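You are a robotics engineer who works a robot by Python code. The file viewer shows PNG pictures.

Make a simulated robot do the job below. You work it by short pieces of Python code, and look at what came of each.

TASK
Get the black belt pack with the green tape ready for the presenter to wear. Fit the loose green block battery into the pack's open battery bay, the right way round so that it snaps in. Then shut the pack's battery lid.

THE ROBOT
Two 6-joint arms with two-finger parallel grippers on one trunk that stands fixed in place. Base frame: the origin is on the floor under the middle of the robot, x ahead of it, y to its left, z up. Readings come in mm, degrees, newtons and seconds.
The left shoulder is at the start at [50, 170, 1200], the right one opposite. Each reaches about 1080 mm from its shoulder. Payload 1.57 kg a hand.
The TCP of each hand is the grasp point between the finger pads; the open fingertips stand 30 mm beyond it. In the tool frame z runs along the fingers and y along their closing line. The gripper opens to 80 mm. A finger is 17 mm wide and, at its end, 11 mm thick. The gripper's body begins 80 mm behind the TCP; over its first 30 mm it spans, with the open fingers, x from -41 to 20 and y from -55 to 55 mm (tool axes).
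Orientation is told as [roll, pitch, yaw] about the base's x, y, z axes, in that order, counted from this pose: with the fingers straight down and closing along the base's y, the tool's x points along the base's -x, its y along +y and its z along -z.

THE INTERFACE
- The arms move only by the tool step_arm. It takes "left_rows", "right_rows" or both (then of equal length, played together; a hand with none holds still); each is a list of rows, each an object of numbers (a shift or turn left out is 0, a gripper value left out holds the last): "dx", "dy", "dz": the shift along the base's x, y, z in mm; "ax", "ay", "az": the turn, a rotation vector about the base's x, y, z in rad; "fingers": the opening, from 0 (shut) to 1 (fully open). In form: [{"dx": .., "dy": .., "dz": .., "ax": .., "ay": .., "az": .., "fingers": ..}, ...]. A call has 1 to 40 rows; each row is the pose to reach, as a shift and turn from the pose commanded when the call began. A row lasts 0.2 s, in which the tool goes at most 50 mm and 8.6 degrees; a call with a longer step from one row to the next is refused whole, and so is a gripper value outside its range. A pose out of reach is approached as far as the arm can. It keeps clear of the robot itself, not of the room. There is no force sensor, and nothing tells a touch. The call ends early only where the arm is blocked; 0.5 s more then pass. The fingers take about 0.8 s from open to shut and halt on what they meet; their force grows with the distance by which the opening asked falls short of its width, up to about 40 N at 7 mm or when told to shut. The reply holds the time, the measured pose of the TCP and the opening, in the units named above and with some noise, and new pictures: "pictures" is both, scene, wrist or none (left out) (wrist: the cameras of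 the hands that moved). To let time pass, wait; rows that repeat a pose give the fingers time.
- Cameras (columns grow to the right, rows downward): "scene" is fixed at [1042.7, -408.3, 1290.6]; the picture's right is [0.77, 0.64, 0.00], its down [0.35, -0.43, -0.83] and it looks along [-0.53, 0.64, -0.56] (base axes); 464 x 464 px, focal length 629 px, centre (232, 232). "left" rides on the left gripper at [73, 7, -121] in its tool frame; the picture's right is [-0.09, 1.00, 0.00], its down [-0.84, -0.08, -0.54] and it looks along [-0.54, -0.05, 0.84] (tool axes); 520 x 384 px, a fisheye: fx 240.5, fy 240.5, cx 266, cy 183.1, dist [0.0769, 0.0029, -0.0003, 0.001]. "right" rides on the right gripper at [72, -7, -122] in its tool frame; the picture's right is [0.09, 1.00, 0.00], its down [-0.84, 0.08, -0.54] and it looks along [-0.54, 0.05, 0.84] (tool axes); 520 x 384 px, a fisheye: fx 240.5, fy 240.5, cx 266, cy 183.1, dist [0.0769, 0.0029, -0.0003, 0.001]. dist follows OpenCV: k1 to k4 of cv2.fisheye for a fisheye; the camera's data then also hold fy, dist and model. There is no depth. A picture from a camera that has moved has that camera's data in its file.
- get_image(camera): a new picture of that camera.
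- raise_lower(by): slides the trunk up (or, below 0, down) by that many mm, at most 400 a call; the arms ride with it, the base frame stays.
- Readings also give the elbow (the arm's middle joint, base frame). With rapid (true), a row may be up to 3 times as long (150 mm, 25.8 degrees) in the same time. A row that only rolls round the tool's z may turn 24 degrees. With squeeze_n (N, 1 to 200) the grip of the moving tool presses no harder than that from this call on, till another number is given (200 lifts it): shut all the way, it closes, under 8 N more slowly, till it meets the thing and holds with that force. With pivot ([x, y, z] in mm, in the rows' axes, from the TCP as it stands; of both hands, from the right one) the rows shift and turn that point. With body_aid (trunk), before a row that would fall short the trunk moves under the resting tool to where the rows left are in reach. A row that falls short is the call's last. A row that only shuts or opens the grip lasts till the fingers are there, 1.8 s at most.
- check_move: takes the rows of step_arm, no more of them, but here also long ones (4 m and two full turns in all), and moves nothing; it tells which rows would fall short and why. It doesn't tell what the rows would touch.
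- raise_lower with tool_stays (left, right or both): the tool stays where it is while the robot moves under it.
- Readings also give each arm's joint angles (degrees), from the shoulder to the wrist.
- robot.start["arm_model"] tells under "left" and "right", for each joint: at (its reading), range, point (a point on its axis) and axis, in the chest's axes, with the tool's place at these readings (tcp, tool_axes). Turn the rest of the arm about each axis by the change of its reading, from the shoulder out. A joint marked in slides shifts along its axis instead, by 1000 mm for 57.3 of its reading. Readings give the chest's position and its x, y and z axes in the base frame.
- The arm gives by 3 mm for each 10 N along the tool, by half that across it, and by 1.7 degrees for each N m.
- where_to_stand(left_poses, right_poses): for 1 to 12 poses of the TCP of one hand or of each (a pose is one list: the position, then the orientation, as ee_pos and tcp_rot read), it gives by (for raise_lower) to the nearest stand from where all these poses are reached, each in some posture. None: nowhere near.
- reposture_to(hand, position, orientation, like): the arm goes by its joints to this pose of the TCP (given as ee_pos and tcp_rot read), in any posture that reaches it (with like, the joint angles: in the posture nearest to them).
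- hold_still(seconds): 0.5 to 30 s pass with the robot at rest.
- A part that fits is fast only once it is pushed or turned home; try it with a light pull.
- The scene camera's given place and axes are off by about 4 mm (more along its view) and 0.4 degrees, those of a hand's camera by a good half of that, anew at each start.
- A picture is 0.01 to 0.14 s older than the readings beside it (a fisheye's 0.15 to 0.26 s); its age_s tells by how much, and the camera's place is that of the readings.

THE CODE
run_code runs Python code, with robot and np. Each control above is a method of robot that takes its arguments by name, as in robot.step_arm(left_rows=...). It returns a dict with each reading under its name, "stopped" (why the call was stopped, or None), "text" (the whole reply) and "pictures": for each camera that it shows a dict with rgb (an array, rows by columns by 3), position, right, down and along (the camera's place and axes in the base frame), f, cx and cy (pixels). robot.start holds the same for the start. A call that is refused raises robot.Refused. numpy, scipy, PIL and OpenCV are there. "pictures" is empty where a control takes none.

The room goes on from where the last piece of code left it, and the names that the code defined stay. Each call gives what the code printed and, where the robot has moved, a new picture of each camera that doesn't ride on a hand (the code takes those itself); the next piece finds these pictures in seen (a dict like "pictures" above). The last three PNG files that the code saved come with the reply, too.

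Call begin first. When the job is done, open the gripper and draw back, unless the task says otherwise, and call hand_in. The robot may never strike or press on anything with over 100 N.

Request:
begin()

```text
The code runs in /workdir/runs/start0.
clock: 0.0
left_ee_pos: [792.5, 169.7, 977.7]
left_tcp_rot: [0.0, 0.1, 0.0]
left_finger_gap: 80.1
left_joint angles: [0.0, 0.0, 9.0, 10.5, 0.0, -90.0, 0.0]
left_elbow: [691.7, 170.5, 1199.6]
right_ee_pos: [633.3, -165.7, 978.8]
right_tcp_rot: [0.0, 0.1, 0.0]
right_finger_gap: 80.2
right_joint angles: [-0.3, 0.0, 5.2, 5.2, 0.0, -89.9, 0.3]
right_elbow: [531.9, -168.4, 1200.6]
trunk travel left (down, up): [-705.0, 265.0]
chest position: [2.1, -0.9, 1199.7]
chest axes: [[1.0, 0.0002, -0.0015], [-0.0002, 1.0, 0.0], [0.0015, 0.0, 1.0]]
at 0 s; pictures: scene
```

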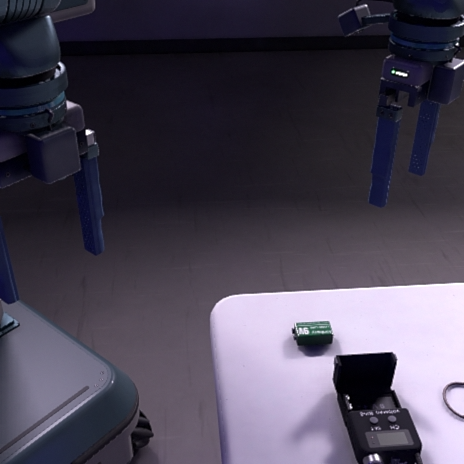

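```python
from PIL import Image
print(robot.start.keys())
print(robot.start['arm_model'])
def save(p,name,scale=2):
    im=Image.fromarray(p['rgb']); im=im.resize((im.width*scale,im.height*scale),Image.LANCZOS); im.save(name)
P={}
for c in ['scene','left','right']:
    r=robot.get_image(camera=c)
    p=r['pictures'][c]; P[c]=p
    print(c,{k:v for k,v in p.items() if k!='rgb'})
    save(p,c+'.png')
```

```text
dict_keys(['stopped', 'text', 'clock', 'left_ee_pos', 'left_tcp_rot', 'left_finger_gap', 'left_joint angles', 'left_elbow', 'right_ee_pos', 'right_tcp_rot', 'right_finger_gap', 'right_joint angles', 'right_elbow', 'trunk travel left (down, up)', 'chest position', 'chest axes', 'pictures', 'arm_model'])
{'left': {'at': [0.0, 0.0, 9.05, 10.54, 0.0, -89.97, 0.0], 'range': [[-107.0, 107.0], [0.0, 0.0], [0.0, 14.0], [0.0, 14.0], [-164.0, 164.0], [-115.0, 115.0], [-172.0, 172.0]], 'point': [[48.3, 170.0, -109.2], [48.1, 170.0, 0.8], [486.1, 170.0, 1.5], [690.1, 170.0, 1.8], [690.1, 170.0, 1.8], [790.1, 170.0, 1.9], [790.2, 170.0, -63.1]], 'axis': [[-0.0015, 0.0, 1.0], [0.0, 0.0, 0.0], [1.0, 0.0, 0.0016], [1.0, 0.0, 0.0016], [-1.0, 0.0, -0.0016], [0.0, -1.0, -0.0001], [-0.002, -0.0001, 1.0]], 'slides': [False, False, True, True, False, False, False], 'tcp': [790.5, 170.0, -218.1], 'tool_axes': [[-1.0, 0.0, -0.002], [0.0, 1.0, 0.0001], [0.002, 0.0001, -1.0]]}, 'right': {'at': [-0.32, 0.01, 5.24, 5.24, -0.03, -89.91, 0.33], 'range': [[-107.0, 107.0], [0.0, 0.0], [0.0, 14.0], [0.0, 14.0], [-164.0, 164.0], [-115.0, 115.0], [-172.0, 172.0]], 'point': [[48.3, -170.0, -109.2], [48.1, -170.0, 0.8], [419.5, -167.9, 1.4], [530.9, -167.3, 1.5], [530.9, -167.3, 1.5], [630.9, -166.7, 1.7], [631.1, -166.8, -63.3]], 'axis': [[0.0015, 0.0, -1.0], [0.0, 0.0, 0.0], [1.0, 0.0056, 0.0016],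 [1.0, 0.0056, 0.0016], [1.0, 0.0056, 0.0016], [0.0056, -1.0, 0.0005], [0.0032, -0.0005, -1.0]], 'slides': [False, False, True, True, False, False, False], 'tcp': [631.6, -166.9, -218.3], 'tool_axes': [[-1.0, 0.0001, -0.0032], [0.0001, 1.0, -0.0005], [0.0032, -0.0005, -1.0]]}}
scene {'position': array([1042.7, -408.3, 1290.6]), 'right': array([0.7713, 0.6365, 0.    ]), 'down': array([ 0.354 , -0.4289, -0.8311]), 'along': array([-0.529 ,  0.641 , -0.5561]), 'f': 629.2, 'cx': 232.0, 'cy': 232.0, 'age_s': 0.073}
left {'position': array([ 720.6,  178. , 1099.5]), 'right': array([ 0.0917,  0.9958, -0.0013]), 'down': array([ 0.8373, -0.0765,  0.5414]), 'along': array([ 0.5391, -0.0507, -0.8408]), 'f': 240.5, 'cx': 266.0, 'cy': 183.1, 'fy': 240.5, 'dist': array([ 0.0769,  0.0029, -0.0003,  0.001 ]), 'model': 'fisheye', 'age_s': 0.182}
right {'position': array([ 562.6, -174.4, 1099. ]), 'right': array([-9.140e-02,  9.958e-01,  9.000e-04]), 'down': array([0.8378, 0.0764, 0.5406]), 'along': array([ 0.5382,  0.0501, -0.8413]), 'f': 240.5, 'cx': 266.0, 'cy': 183.1, 'fy': 240.5, 'dist': array([ 0.0769,  0.0029, -0.0003,  0.001 ]), 'model': 'fisheye', 'age_s': 0.177}
at 0 s; pictures: scene.png, left.png, right.png
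```

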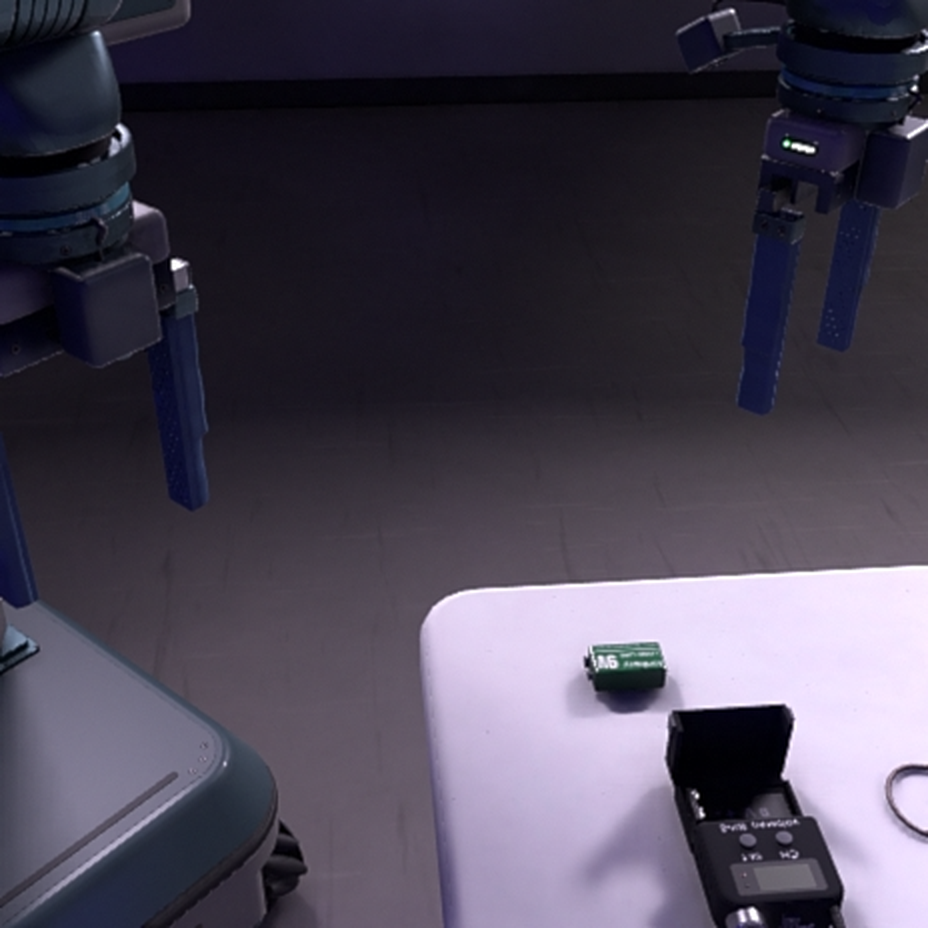

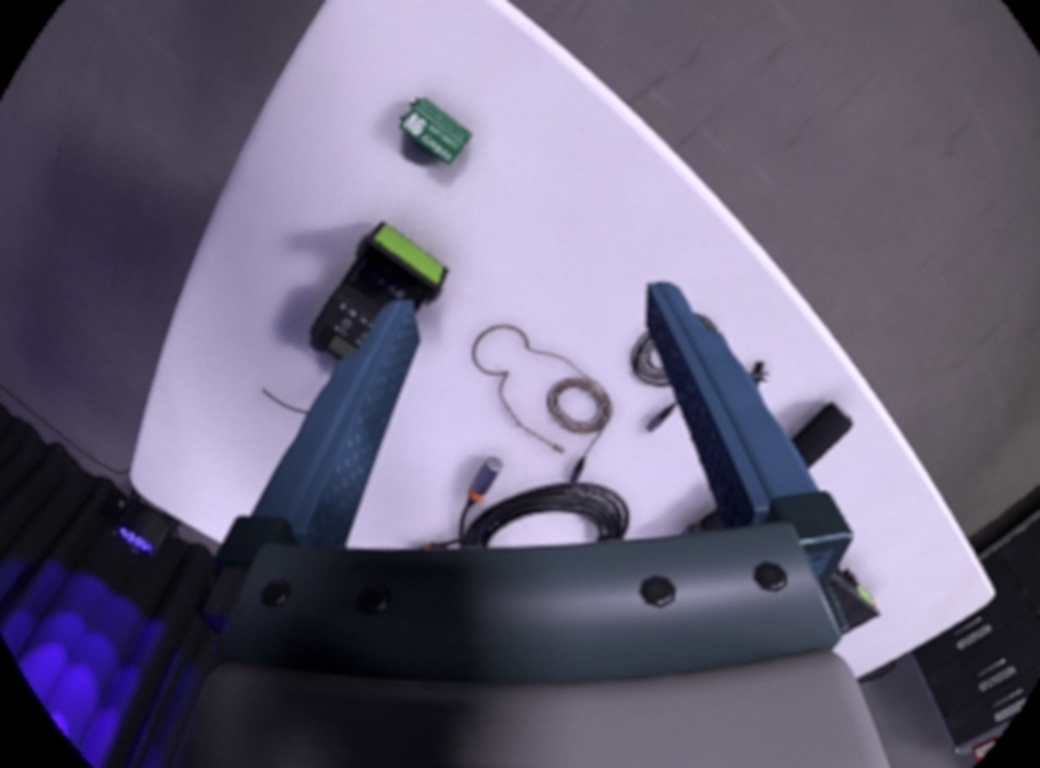

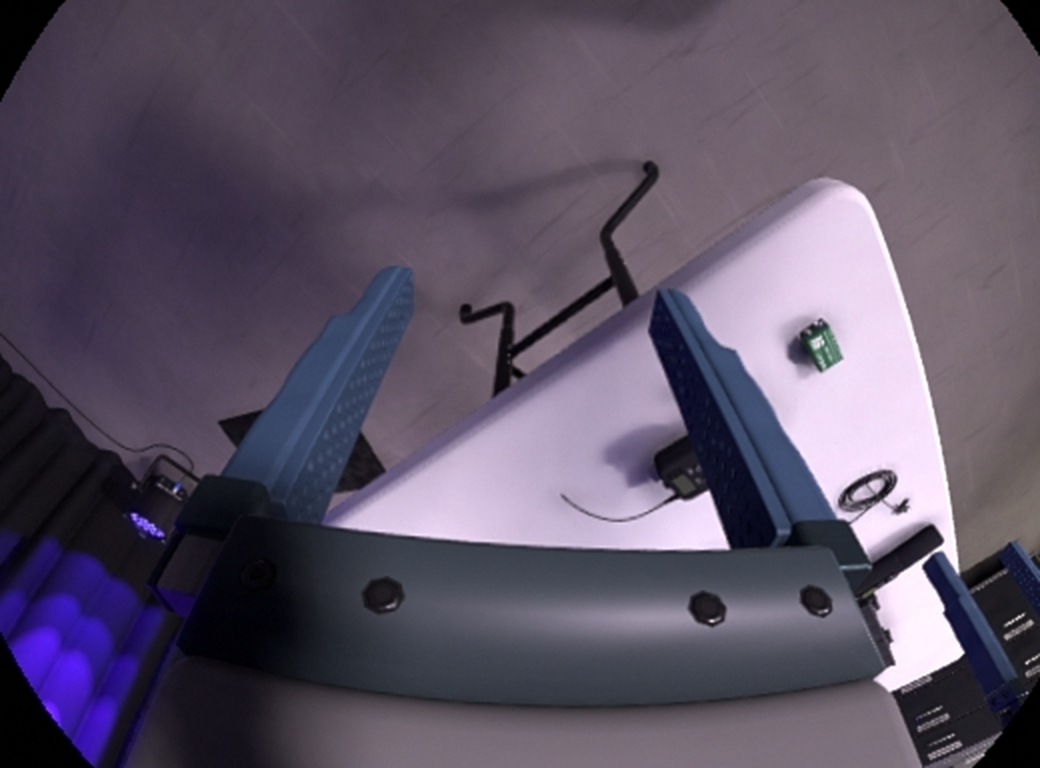

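```python
import cv2
from scipy.spatial.transform import Rotation as Rot
def camR(p): return np.stack([p['right'],p['down'],p['along']],1)
def ray(p,u,v):
    x=(u-p['cx'])/p['f']; y=(v-p['cy'])/p.get('fy',p['f'])
    if p.get('model')=='fisheye':
        td=np.hypot(x,y); k=p['dist']; t=td
        for _ in range(20):
            t=t-(t*(1+k[0]*t**2+k[1]*t**4+k[2]*t**6+k[3]*t**8)-td)/(1+3*k[0]*t**2+5*k[1]*t**4+7*k[2]*t**6+9*k[3]*t**8)
        d=np.array([np.sin(t)*x/max(td,1e-9),np.sin(t)*y/max(td,1e-9),np.cos(t)])
    else: d=np.array([x,y,1.]); d/=np.linalg.norm(d)
    d=camR(p)@d
    return np.array(p['position'],float),d/np.linalg.norm(d)
def proj(p,X):
    X=np.atleast_2d(np.array(X,float)); c=(X-p['position'])@camR(p)
    if p.get('model')=='fisheye':
        r=np.hypot(c[:,0],c[:,1]); t=np.arctan2(r,c[:,2]); k=p['dist']
        td=t*(1+k[0]*t**2+k[1]*t**4+k[2]*t**6+k[3]*t**8)
        s=td/np.maximum(r,1e-9)
        return np.stack([p['cx']+p['f']*c[:,0]*s,p['cy']+p['fy']*c[:,1]*s],1)
    return np.stack([p['cx']+p['f']*c[:,0]/c[:,2],p['cy']+p['f']*c[:,1]/c[:,2]],1)
def tri(*obs):
    A=np.zeros((3,3));b=np.zeros(3);rs=[]
    for p,u,v in obs:
        o,d=ray(p,u,v); M=np.eye(3)-np.outer(d,d); A+=M;b+=M@o; rs.append((o,M))
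    X=np.linalg.solve(A,b)
    return X.round(1),[round(float(np.linalg.norm(M@(X-o))),1) for o,M in rs]
def onz(p,u,v,z):
    o,d=ray(p,u,v); return o+d*(z-o[2])/d[2]
def crop(p,box,name,scale=6,gamma=1.0,grid=None):
    a=p['rgb'].astype(float)/255; a=(a**gamma*255).clip(0,255).astype(np.uint8)
    im=Image.fromarray(a).crop(box); im=im.resize((im.width*scale,im.height*scale),Image.BICUBIC)
    if grid:
        from PIL import ImageDraw
        d=ImageDraw.Draw(im)
        for u in range((box[0]//grid+1)*grid,box[2],grid):
            x=(u-box[0]+.5)*scale; d.line([(x,0),(x,8)],fill=(255,255,0)); d.text((x+2,8),str(u),fill=(255,255,0))
        for v in range((box[1]//grid+1)*grid,box[3],grid):
            y=(v-box[1]+.5)*scale; d.line([(0,y),(8,y)],fill=(255,255,0)); d.text((10,y-4),str(v),fill=(255,255,0))
    im.save(name)
print(tri((P['scene'],314,329),(P['left'],218,65),(P['right'],411,172)))
print(tri((P['scene'],365,354),(P['left'],205,127)))
crop(P['scene'],(270,300,464,464),'a.png',5,0.6,10)
crop(P['left'],(130,30,260,200),'b.png',6,0.6,10)
```

```text
(array([743.1, 111.5, 747.9]), [3.6, 3.7, 4.6])
(array([827.6,  83.1, 779.1]), [3.8, 3.8])
at 0 s; pictures: a.png, b.png
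```

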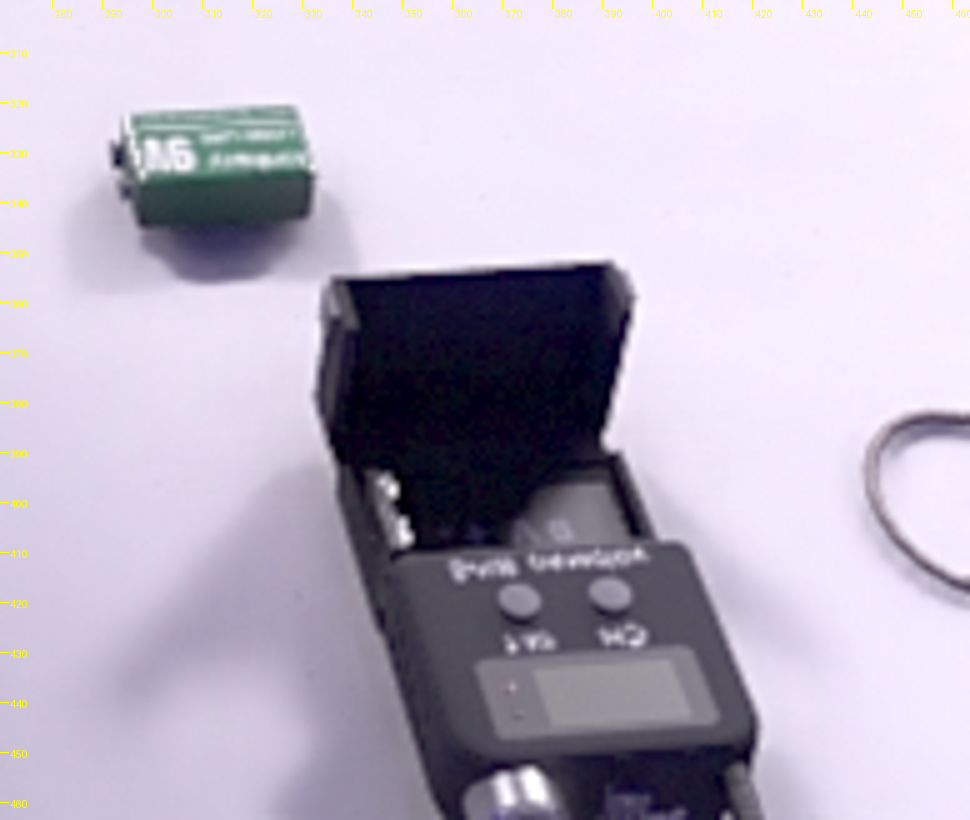

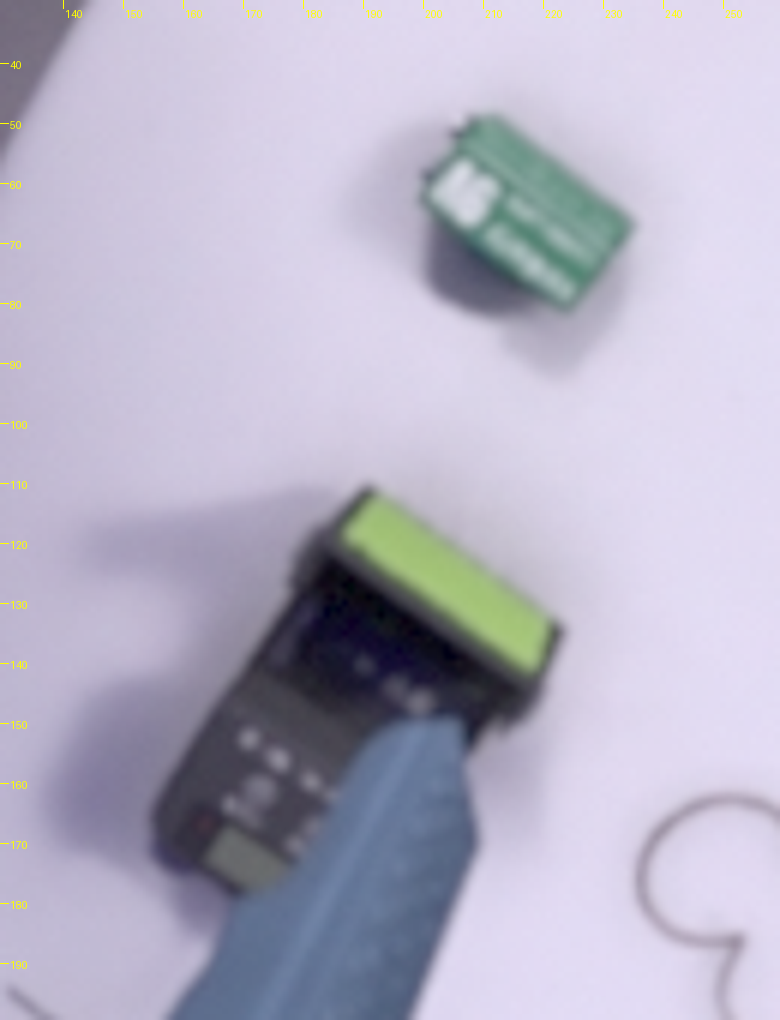

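```python
S=P['scene'];L=P['left']
print('lid top corners',tri((S,336,355.5),(L,191,111)),tri((S,392,352),(L,223,134)))
for nm,(u,v) in dict(b1=(295,322),b2=(329,320.5),b3=(332,333),b4=(297,335)).items(): print(nm,onz(S,u,v,748).round(1))
for nm,(u,v) in dict(b1=(210,48),b2=(235,67),b3=(224,81),b4=(199,62)).items(): print(nm,onz(L,u,v,748).round(1))
for nm,(u,v) in dict(p1=(348,410),p2=(407,407.5),p3=(421,448),p4=(361,452)).items(): print(nm,onz(S,u,v,755).round(1))
R0=np.diag([-1.,1,-1])
def RR(rpy): return Rot.from_euler('xyz',rpy,degrees=True).as_matrix()@R0
def rpy_of(R): return Rot.from_matrix(R@R0).as_euler('xyz',degrees=True)
cmd={h:[np.array(robot.start[h+'_ee_pos'],float),RR(robot.start[h+'_tcp_rot'])] for h in ['left','right']}
last=robot.start
def mkrows(h,pos,R,step=40,astep=7,fingers=None,n=None):
    p0,R_=cmd[h]; d=np.array(pos,float)-p0; rv=Rot.from_matrix(R@R_.T).as_rotvec()
    if n is None: n=int(max(1,np.ceil(np.linalg.norm(d)/step),np.ceil(np.degrees(np.linalg.norm(rv))/astep)))
    rows=[]
    for i in range(1,n+1):
        s=i/n; row=dict(dx=d[0]*s,dy=d[1]*s,dz=d[2]*s,ax=rv[0]*s,ay=rv[1]*s,az=rv[2]*s)
        row={k:float(v) for k,v in row.items()}
        if fingers is not None: row['fingers']=float(fingers)
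        rows.append(row)
    return rows
def status(r,h):
    print(h,'t',r['clock'],'pos',r[h+'_ee_pos'],'rot',r[h+'_tcp_rot'],'gap',r[h+'_finger_gap'],'err',(np.array(r[h+'_ee_pos'])-cmd[h][0]).round(1),'stopped',r['stopped'])
def move(h,pos=None,rpy=None,R=None,step=40,astep=7,fingers=None,hold=1,quiet=False,**kw):
    global last
    if pos is None: pos=cmd[h][0]
    if R is None: R=cmd[h][1] if rpy is None else RR(rpy)
    rows=mkrows(h,pos,R,step,astep,fingers); rows+= [dict(rows[-1])]*hold
    assert len(rows)<=40,len(rows)
    r=robot.step_arm(**{h+'_rows':rows},**kw); last=r
    cmd[h]=[np.array(pos,float),R]
    if not quiet or r['stopped']: status(r,h)
    if r['stopped']:
        print(r['text']); cmd[h]=[np.array(r[h+'_ee_pos'],float),RR(r[h+'_tcp_rot'])]
    return r
def check(h,pos,rpy):
    r=robot.check_move(**{h+'_rows':mkrows(h,pos,RR(rpy),100,20)}); print(r['text'])
def pic(c):
    return robot.get_image(camera=c)['pictures'][c]
check('left',[850,80,880],[0,0,-30])
```

```text
lid top corners (array([802. ,  65.7, 774.1]), [2.7, 2.7]) (array([845.7, 107.5, 774.6]), [7.0, 7.0])
b1 [720.2 108.9 748. ]
b2 [752.2 139.  748. ]
b3 [767.6 121.6 748. ]
b4 [735.9  90.7 748. ]
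b1 [719.2 100.5 748. ]
b2 [750.2 131.4 748. ]
b3 [768.1 113.  748. ]
b4 [736.1  81.7 748. ]
p1 [848.7  22.9 755. ]
p2 [896.   66.4 755. ]
p3 [930.8  27.7 755. ]
p4 [886.4 -15.1 755. ]
left hand would fall short: row 1, 2 (row 1: the arm can't take that pose from this posture; short by 71.0 mm and 15.0 degrees; no clear posture reaches the last pose from here; with body_aid the robot looks for a place from which the rows are in reach)
at 0 s; pictures: scene
```

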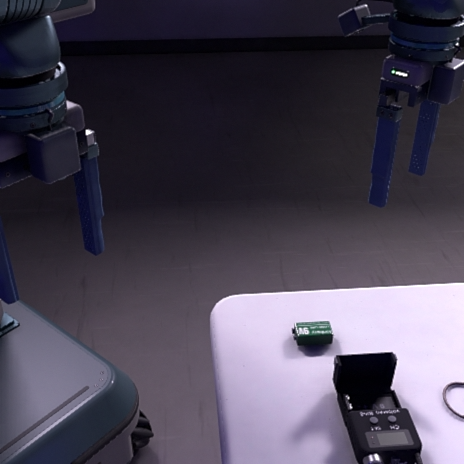

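```python
for pos,rpy in [([850,80,977.7],[0,0,0]),([850,80,977.7],[0,0,-45]),([792,170,960],[0,0,0]),([792,170,940],[0,0,0]),([792,170,900],[0,0,0]),([792,170,977.7],[0,20,0]),([880,40,977.7],[0,0,135])]:
    print(pos,rpy); check('left',pos,rpy)
print(robot.where_to_stand(left_poses=[[840,60,770,0,0,-45],[743,110,760,0,0,45]])['text'])
```

```text
[850, 80, 977.7] [0, 0, 0]
every row is in reach
[850, 80, 977.7] [0, 0, -45]
every row is in reach
[792, 170, 960] [0, 0, 0]
left hand would fall short: row 1 (row 1: the arm can't take that pose from this posture; short by 17.0 mm and 0.0 degrees; no clear posture reaches the last pose from here; with body_aid the robot looks for a place from which the rows are in reach)
[792, 170, 940] [0, 0, 0]
left hand would fall short: row 1 (row 1: the arm can't take that pose from this posture; short by 37.0 mm and 0.0 degrees; no clear posture reaches the last pose from here; with body_aid the robot looks for a place from which the rows are in reach)
[792, 170, 900] [0, 0, 0]
left hand would fall short: row 1 (row 1: the arm can't take that pose from this posture; short by 77.0 mm and 0.0 degrees; no clear posture reaches the last pose from here; with body_aid the robot looks for a place from which the rows are in reach)
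[792, 170, 977.7] [0, 20, 0]
left hand would fall short: row 1 (row 1: the arm can't take that pose from this posture; short by 1.0 mm and 14.0 degrees; no clear posture reaches the last pose from here; it does with the tool turned by [0.0, -15.0, 0.0] degrees about the base axes; with body_aid the robot looks for a place from which the rows are in reach)
[880, 40, 977.7] [0, 0, 135]
every row is in reach
by: None
at 0 s; pictures: scene
```

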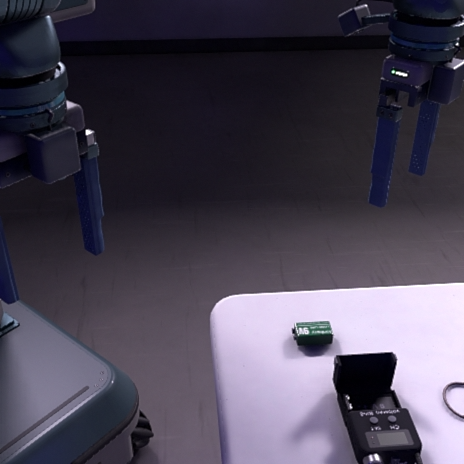

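```python
r=move('left',cmd['left'][0]+[0,0,-10]); print(r['text'])
r=move('left',cmd['left'][0]+[0,0,-20]); print(r['text'])
```

```text
left t 0.7 pos [792.1, 169.7, 977.7] rot [0.0, 0.1, 0.0] gap 80.1 err [-0.4  0.  10. ] stopped None
clock: 0.7
left_ee_pos: [792.1, 169.7, 977.7]
left_tcp_rot: [0.0, 0.1, 0.0]
left_finger_gap: 80.1
left_joint angles: [0.0, 0.0, 9.0, 10.5, 0.0, -90.0, 0.0]
left_elbow: [691.7, 170.5, 1199.6]
left hand out of reach, approached as far as the arm can: row 1 (row 1: the arm can't take that pose from this posture; short by 10.0 mm and 0.0 degrees)
right_ee_pos: [632.8, -165.7, 978.8]
right_tcp_rot: [0.0, 0.2, 0.0]
right_finger_gap: 80.2
right_joint angles: [-0.3, 0.0, 5.2, 5.2, 0.0, -90.0, 0.3]
right_elbow: [531.2, -166.5, 1200.2]
left joints allow a turn about the tool's z of: [170.0, -170.0]
trunk travel left (down, up): [-705.0, 265.0]
chest position: [2.0, -0.9, 1199.7]
chest axes: [[1.0, 0.0, -0.0015], [0.0, 1.0, 0.0], [0.0015, 0.0, 1.0]]
left t 1.2 pos [792.1, 169.7, 977.7] rot [0.0, 0.1, 0.0] gap 80.1 err [-0.4  0.  30. ] stopped None
clock: 1.2
left_ee_pos: [792.1, 169.7, 977.7]
left_tcp_rot: [0.0, 0.1, 0.0]
left_finger_gap: 80.1
left_joint angles: [0.0, 0.0, 9.0, 10.5, 0.0, -90.0, 0.0]
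left_elbow: [691.7, 170.5, 1199.6]
left hand out of reach, approached as far as the arm can: row 1 (row 1: the arm can't take that pose from this posture; short by 20.0 mm and 0.0 degrees)
right_ee_pos: [632.9, -165.7, 978.8]
right_tcp_rot: [0.0, 0.2, 0.0]
right_finger_gap: 80.2
right_joint angles: [-0.3, 0.0, 5.2, 5.2, 0.0, -90.0, 0.3]
right_elbow: [532.7, -168.5, 1200.5]
left joints allow a turn about the tool's z of: [170.0, -170.0]
trunk travel left (down, up): [-705.0, 265.0]
chest position: [2.1, -0.9, 1199.7]
chest axes: [[1.0, 0.0, -0.0015], [0.0, 1.0, 0.0], [0.0015, 0.0, 1.0]]
at 1 s; pictures: scene
```

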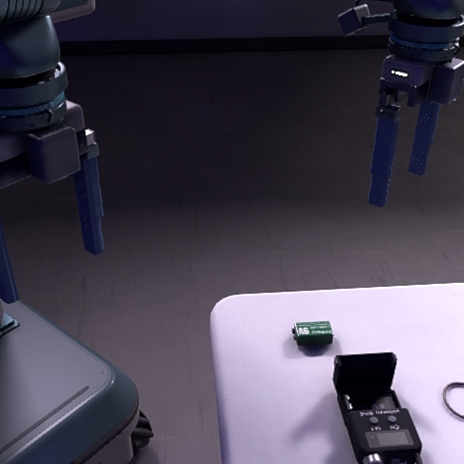

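```python
cmd['left'][0][2]=977.7
def lift(by,quiet=False):
    global last
    r=robot.raise_lower(by=float(by)); last=r
    for h in cmd: cmd[h][0]=cmd[h][0]+[0,0,by]
    if not quiet or r['stopped']:
        status(r,'left'); status(r,'right')
    return r
r=move('left',[890,20,977.7],[0,0,-47])
r=lift(-100); print(r['text'])
p=pic('left'); V={'a':p}; save(p,'a.png')
```

```text
left t 3.7 pos [890.2, 22.0, 977.1] rot [0.0, 0.2, -47.0] gap 80.1 err [ 0.2  2.  -0.6] stopped None
left t 5.4 pos [891.0, 21.1, 877.0] rot [0.0, 0.2, -47.0] gap 80.1 err [ 1.   1.1 -0.7] stopped None
right t 5.4 pos [634.7, -167.3, 878.6] rot [0.0, 0.1, 0.0] gap 80.2 err [ 1.4 -1.6 -0.2] stopped None
clock: 5.4
left_ee_pos: [891.0, 21.1, 877.0]
left_tcp_rot: [0.0, 0.2, -47.0]
left_finger_gap: 80.1
left_joint angles: [-10.1, 0.0, 12.3, 13.6, -0.1, -90.0, -36.9]
left_elbow: [790.3, 38.9, 1097.3]
right_ee_pos: [634.7, -167.3, 878.6]
right_tcp_rot: [0.0, 0.1, 0.0]
right_finger_gap: 80.2
right_joint angles: [-0.3, 0.0, 5.2, 5.2, 0.0, -90.0, 0.3]
right_elbow: [532.3, -168.5, 1100.3]
trunk travel left (down, up): [-605.0, 365.0]
chest position: [1.5, -0.3, 1099.1]
chest axes: [[1.0, 0.0, -0.0016], [0.0, 1.0, 0.0002], [0.0016, -0.0002, 1.0]]
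at 5 s; pictures: scene, a.png
```

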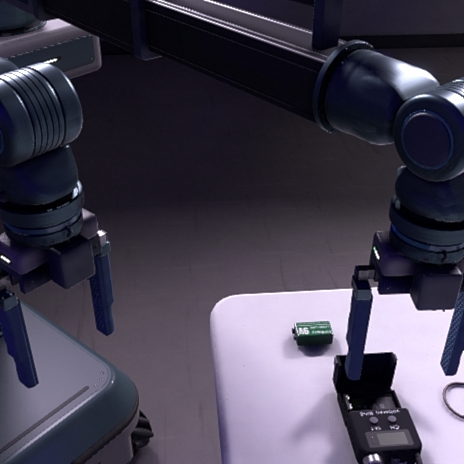

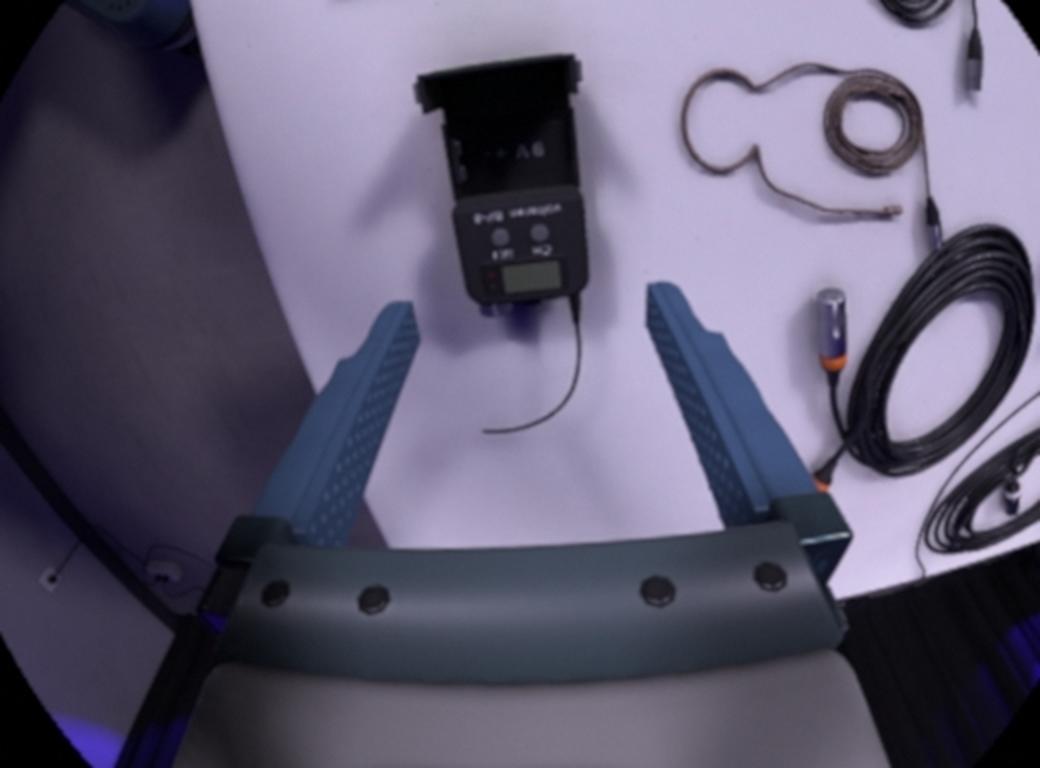

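```python
def avg(c,n=6):
    ps=[pic(c) for _ in range(n)]
    q=dict(ps[-1]); q['rgb']=np.mean([x['rgb'].astype(float) for x in ps],0)
    for k in ['position','right','down','along']: q[k]=np.mean([x[k] for x in ps],0)
    q['sd']=np.std([x['position'] for x in ps],0)
    return q
V['a']=avg('left',8); print(V['a']['position'],V['a']['sd'])
crop(V['a'],(195,15,315,165),'a.png',7,0.45,10)
V['s']=avg('scene',8)
crop(V['s'],(325,345,425,464),'b.png',8,0.45,10)
```

```text
[844.1  78.7 998.9] [1.13686838e-13 0.00000000e+00 1.13686838e-13]
at 5 s; pictures: a.png, b.png
```

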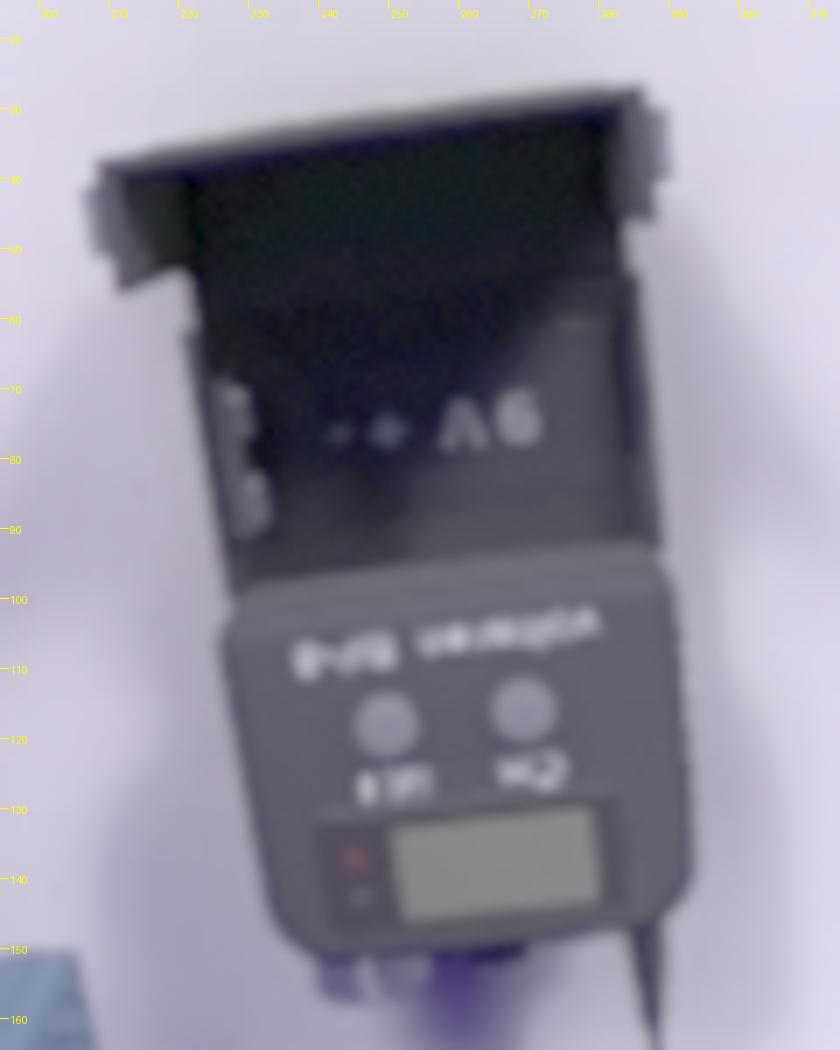

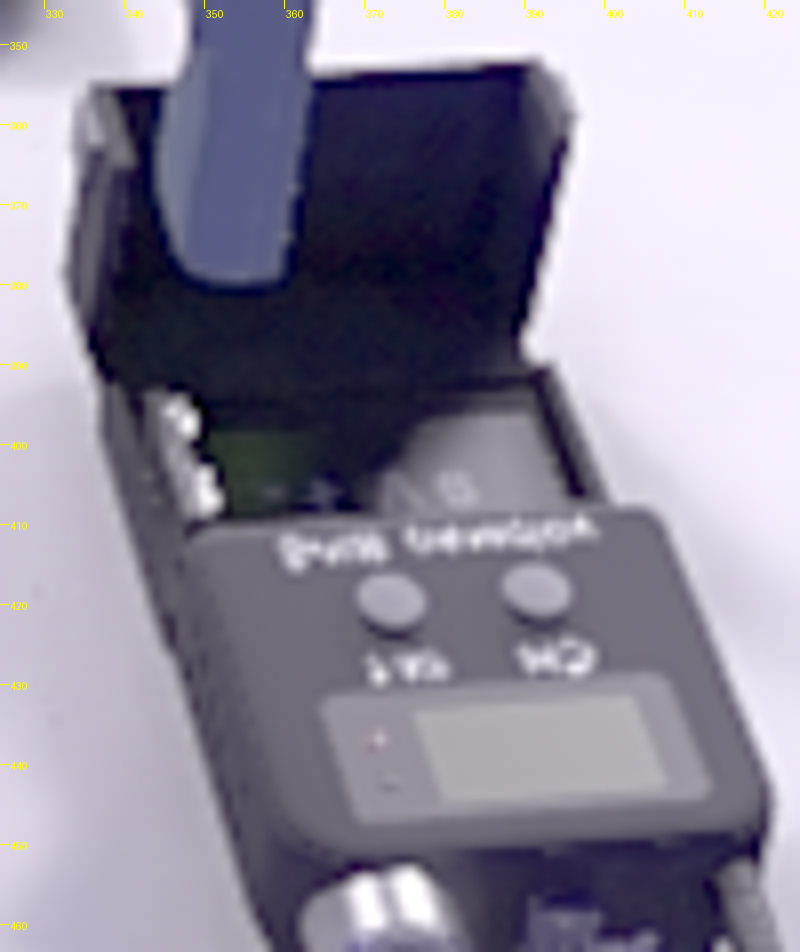

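```python
print('antenna tip',tri((L,132,195),(V['a'],242,215.5),(P['right'],281,247.5)))
print('btn1',tri((V['s'],373.3,419.4),(V['a'],249.5,118)))
print('btn2',tri((V['s'],391.6,418.2),(V['a'],269.2,115.8)))
r=move('left',[845,50,877.7],[0,0,-137])
lift(-40)
V['b']=avg('left',8); save({'rgb':V['b']['rgb'].astype(np.uint8)},'a.png')
c=proj(V['b'],[850,60,750])[0].astype(int); crop(V['b'],(c[0]-70,c[1]-60,c[0]+70,c[1]+60),'b.png',7,0.5,10)
```

```text
antenna tip (array([ 947.9, -107.1,  749.7]), [1.2, 1.8, 1.4])
btn1 (array([877.9,  14.2, 771.6]), [3.4, 3.4])
btn2 (array([891.8,  27.6, 771.2]), [3.3, 3.3])
left t 8.9 pos [843.7, 51.3, 877.6] rot [0.0, -0.2, -137.0] gap 80.1 err [-1.3  1.3 -0.1] stopped None
left t 10.0 pos [845.0, 51.3, 837.5] rot [0.0, -0.1, -136.9] gap 80.1 err [ 0.   1.3 -0.2] stopped None
right t 10.0 pos [634.3, -166.9, 837.1] rot [0.0, 0.1, 0.0] gap 80.2 err [ 1.  -1.2 -1.7] stopped None
at 10 s; pictures: scene, a.png, b.png
```

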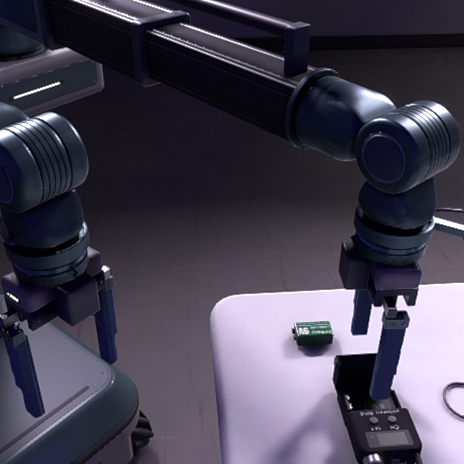

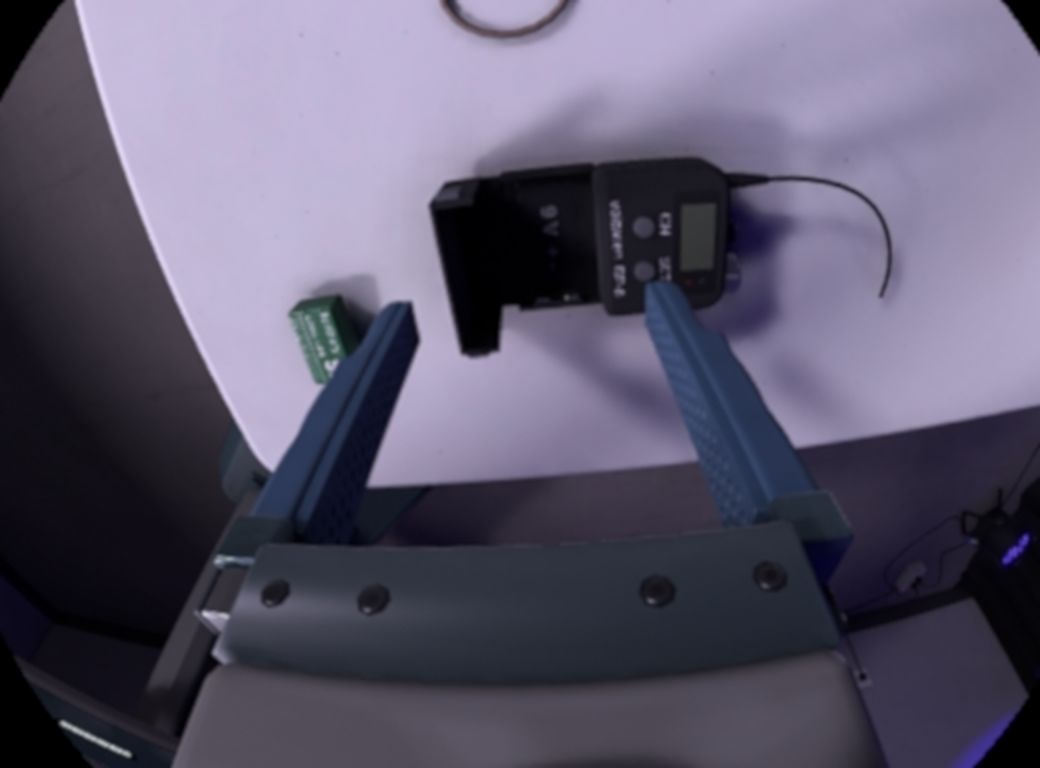

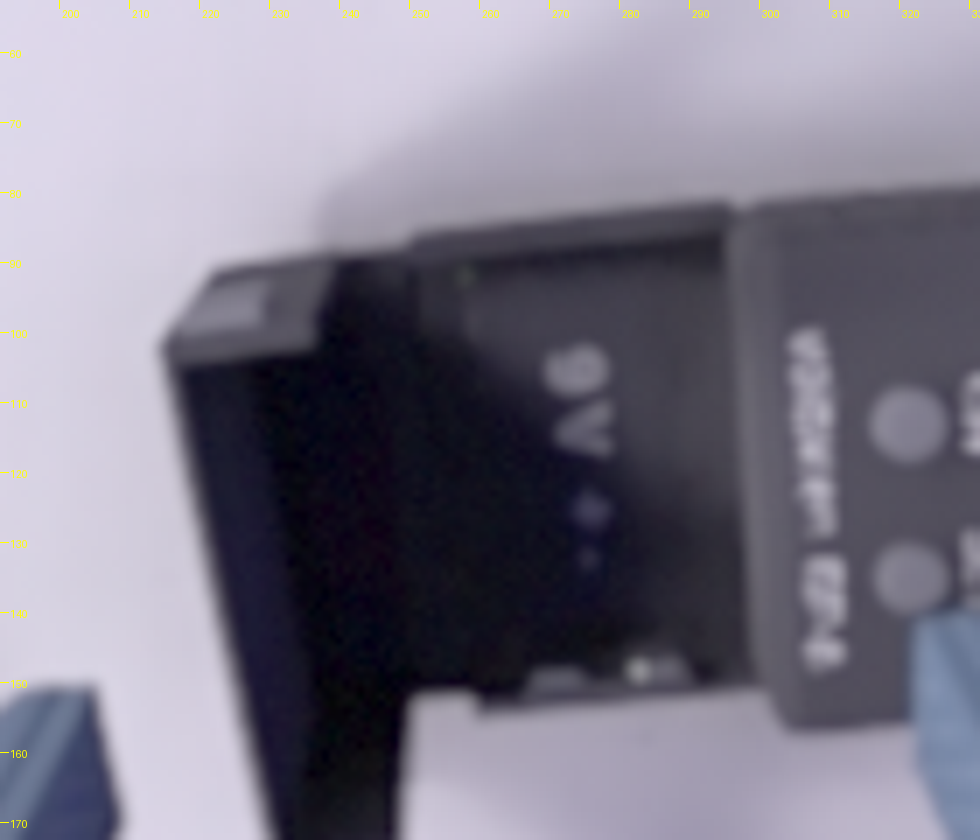

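```python
a,b,s=V['a'],V['b'],V['s']
print('btn1',tri((a,249.5,118),(b,321.3,135)), tri((a,249.5,118),(b,321.3,135),(s,373.3,419.4)))
print('btn2',tri((a,269.2,115.8),(b,321.2,113.1)),tri((a,269.2,115.8),(b,321.2,113.1),(s,391.6,418.2)))
print('plus',tri((a,249.8,75.8),(b,275.8,125.3)),tri((a,249.8,75.8),(b,275.8,125.3),(s,364.5,406)))
print('lid corner +',tri((a,286,27),(b,214.5,102)),tri((a,286,27),(s,392,352)))
print('lid corner -',tri((a,208.5,37.5),(b,230.5,176)),tri((a,208.5,37.5),(s,336,355.3)))
print('ant tip',tri((a,242,215.5),(b,441,148)))
print(b['position'])
crop(b,(200,60,400,200),'a.png',5,0.5,10)
```

```text
btn1 (array([872.9,  17. , 781.9]), [1.1, 1.1]) (array([875.6,  14.3, 772.6]), [1.4, 4.5, 5.6])
btn2 (array([886. ,  29.9, 782.5]), [1.0, 1.0]) (array([889.4,  27.5, 772.2]), [1.3, 4.6, 5.6])
plus (array([850.9,  45.2, 760. ]), [0.9, 0.9]) (array([852.4,  43.7, 749.7]), [1.2, 4.2, 5.1])
lid corner + (array([848.7,  98.3, 798.8]), [0.9, 0.9]) (array([852.2,  99.9, 785.4]), [3.3, 3.3])
lid corner - (array([805.1,  56.2, 796.2]), [0.9, 0.9]) (array([806.8,  55.2, 787.2]), [3.2, 3.2])
ant tip (array([ 944.1, -101.6,  759.4]), [0.3, 0.3])
[900.5  95.3 959.3]
at 10 s; pictures: a.png
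```

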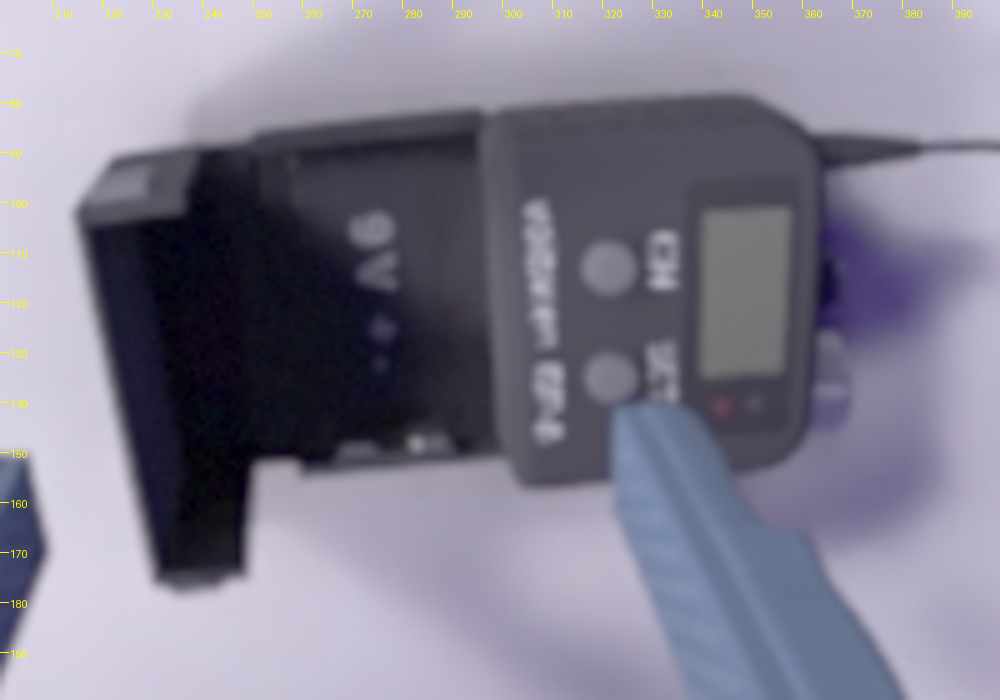

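```python
lift(20)
def view(name,h='left',n=4):
    q=avg(h,n); V[name]=q; return q
eu=np.array([np.cos(np.radians(43)),np.sin(np.radians(43)),0]); ev=np.array([eu[1],-eu[0],0])
z=cmd['left'][0][2]
plan=[('c',[830,0],-137),('d',[900,85],-137),('e',[860,45],-90),('f',[840,60],-47),('g',[880,60],0),('h',[870,55],43),('i',[820,5],43),('j',[850,50],90),('k',[830,75],133),('l',[890,10],133)]
for nm,xy,yaw in plan:
    move('left',[*xy,z],[0,0,yaw],hold=3,quiet=True); view(nm); status(last,'left')
W=Image.new('RGB',(520*3,384*4))
for i,(nm,_,_) in enumerate(plan): W.paste(Image.fromarray((255*(V[nm]['rgb']/255)**0.7).astype(np.uint8)),(520*(i%3),384*(i//3)))
W.save('a.png')
```

```text
left t 10.9 pos [844.6, 51.9, 857.2] rot [-0.1, -0.2, -136.9] gap 80.1 err [-0.4  1.9 -0.5] stopped None
right t 10.9 pos [634.2, -166.8, 857.4] rot [0.0, 0.2, 0.0] gap 80.2 err [ 0.9 -1.1 -1.4] stopped None
left t 12.0 pos [828.4, 1.3, 857.3] rot [-0.1, -0.1, -136.9] gap 80.1 err [-1.6  1.3 -0.4] stopped None
left t 13.3 pos [898.9, 87.0, 858.5] rot [0.0, -0.2, -136.9] gap 80.1 err [-1.1  2.   0.8] stopped None
left t 15.4 pos [860.1, 46.7, 857.1] rot [-0.2, -0.1, -90.2] gap 80.1 err [ 0.1  1.7 -0.6] stopped None
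left t 17.7 pos [839.9, 61.4, 856.7] rot [-0.2, -0.2, -46.8] gap 80.1 err [-0.1  1.4 -1. ] stopped None
left t 19.8 pos [879.7, 61.5, 857.3] rot [0.1, 0.0, -0.2] gap 80.1 err [-0.3  1.5 -0.4] stopped None
left t 21.9 pos [870.8, 56.1, 857.4] rot [0.1, -0.1, 43.0] gap 80.1 err [ 0.8  1.1 -0.3] stopped None
left t 23.0 pos [819.3, 3.7, 857.1] rot [0.2, 0.0, 42.9] gap 80.1 err [-0.7 -1.3 -0.6] stopped None
left t 25.1 pos [850.3, 52.6, 856.0] rot [0.2, -0.1, 89.8] gap 80.1 err [ 0.3  2.6 -1.7] stopped None
left t 27.3 pos [829.8, 77.3, 857.9] rot [0.1, -0.2, 133.0] gap 80.1 err [-0.2  2.3  0.2] stopped None
left t 29.0 pos [889.9, 10.3, 857.6] rot [0.1, -0.2, 133.0] gap 80.1 err [-0.1  0.3 -0.1] stopped None
at 29 s; pictures: scene, a.png
```

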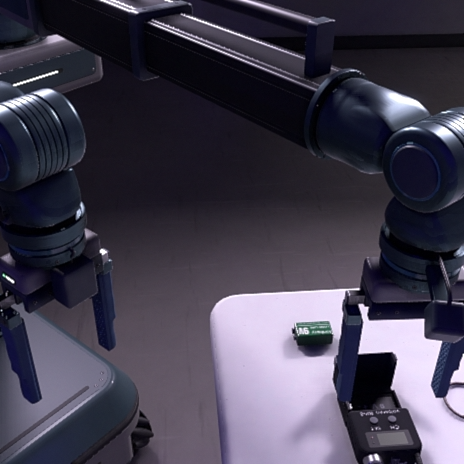

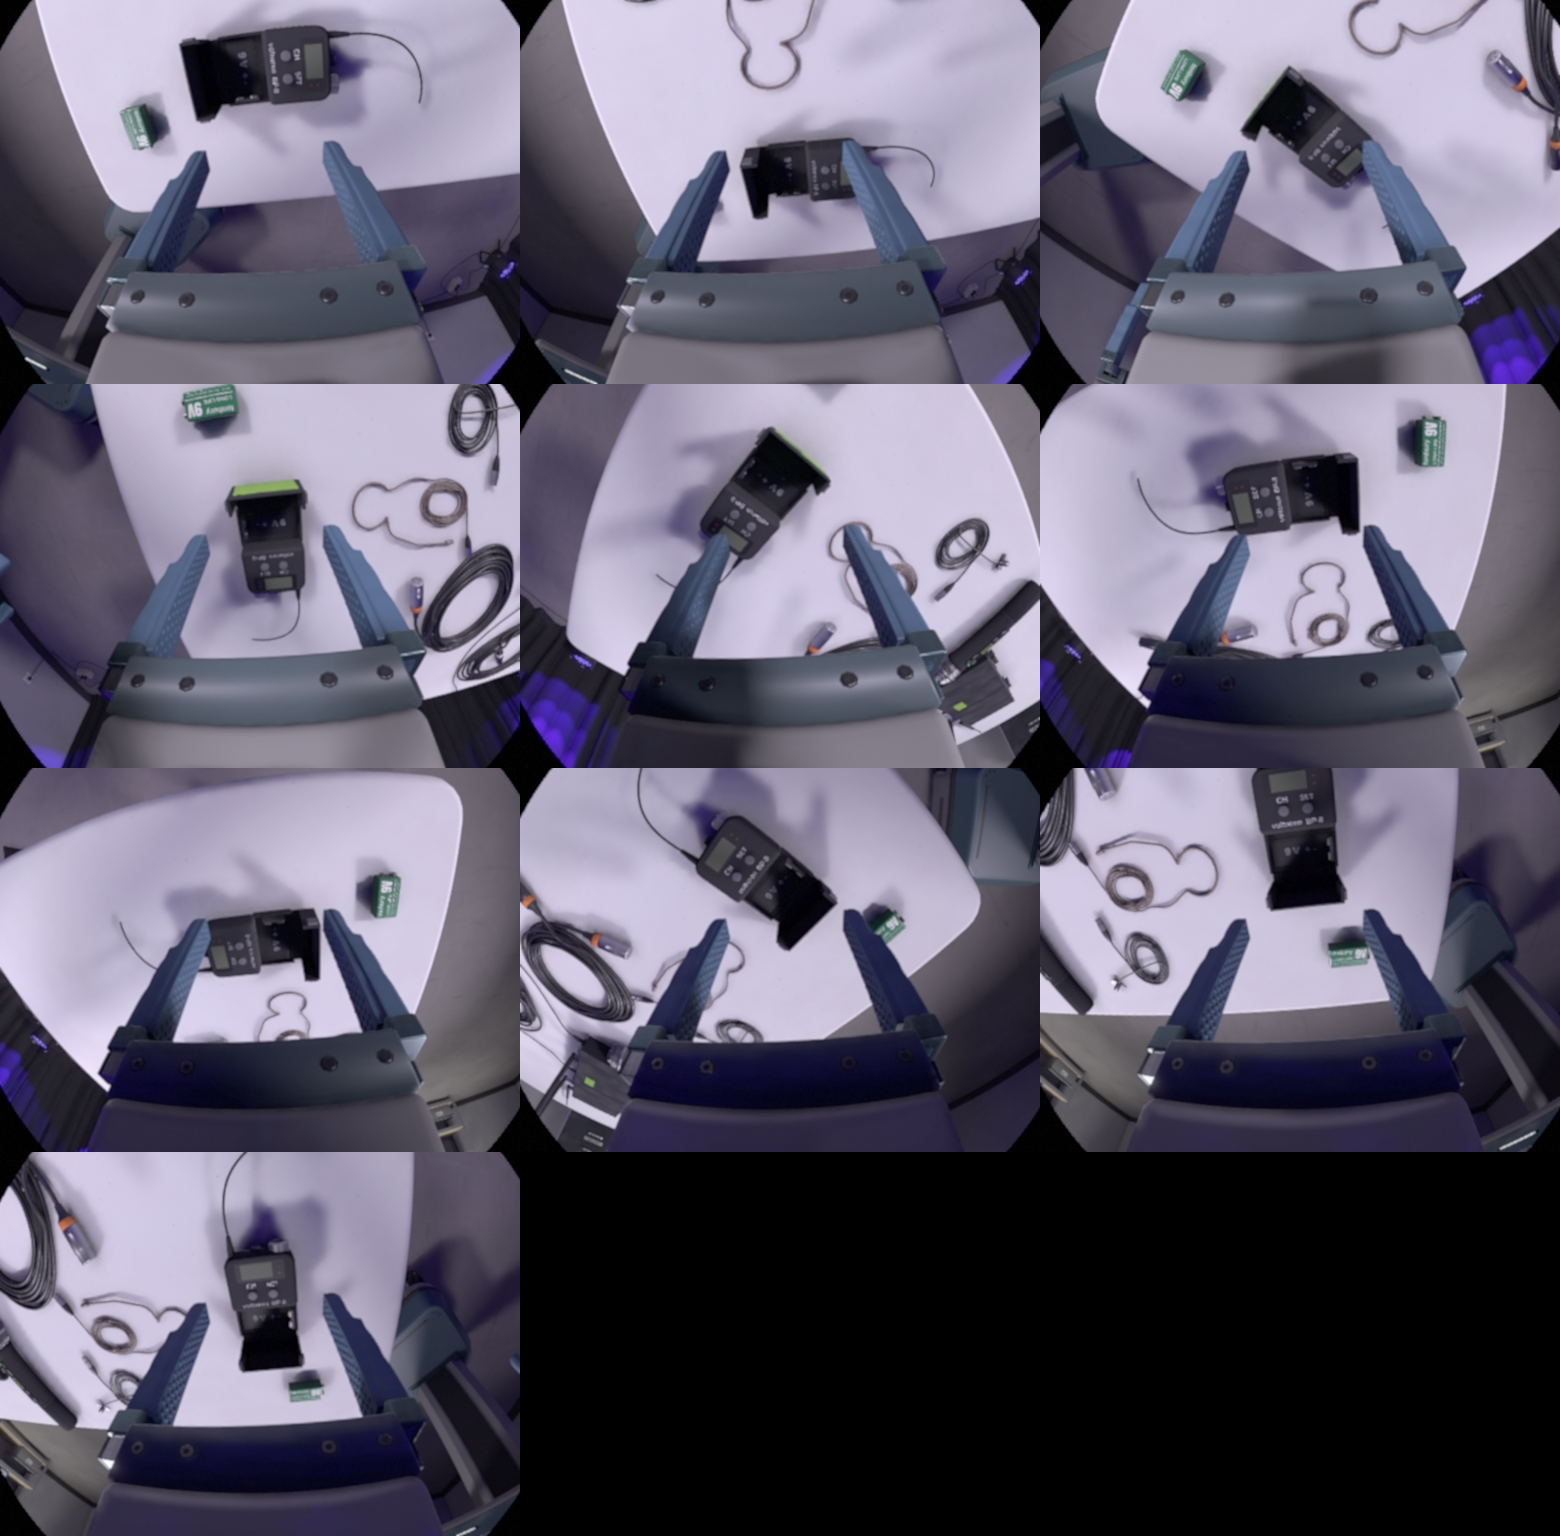

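```python
from scipy import ndimage as ndi
def rect(p,o,e1,e2,w,h,res=0.25):
    xs=(np.arange(int(w/res))+.5)*res-w/2; ys=(np.arange(int(h/res))+.5)*res-h/2
    X=np.array(o,float)+xs[None,:,None]*e1+ys[:,None,None]*e2
    uv=proj(p,X.reshape(-1,3)).reshape(len(ys),len(xs),2).astype(np.float32)
    return cv2.remap(p['rgb'].astype(np.float32),uv[...,0],uv[...,1],cv2.INTER_CUBIC).clip(0,255)
def g8(a,g=0.6): return (255*(np.clip(a,0,255)/255)**g).astype(np.uint8)
def montage(ims,cols,name,labels=None):
    from PIL import ImageDraw
    h,w=ims[0].shape[:2]; W=Image.new('RGB',(w*cols,h*int(np.ceil(len(ims)/cols))))
    d=ImageDraw.Draw(W)
    for i,im in enumerate(ims):
        W.paste(Image.fromarray(im),(w*(i%cols),h*(i//cols)))
        if labels: d.text((w*(i%cols)+3,h*(i//cols)+3),str(labels[i]),fill=(255,255,0))
    W.save(name)
names=list('abcdefghijkl')+['s']
montage([g8(rect(V[n],[870,35,778],eu,ev,90,120,0.3)) for n in names],5,'a.png',names)
montage([g8(rect(V[n],[743,108,760],eu,ev,90,80,0.3),0.8) for n in names],5,'b.png',names)
```

```text
at 29 s; pictures: a.png, b.png
```

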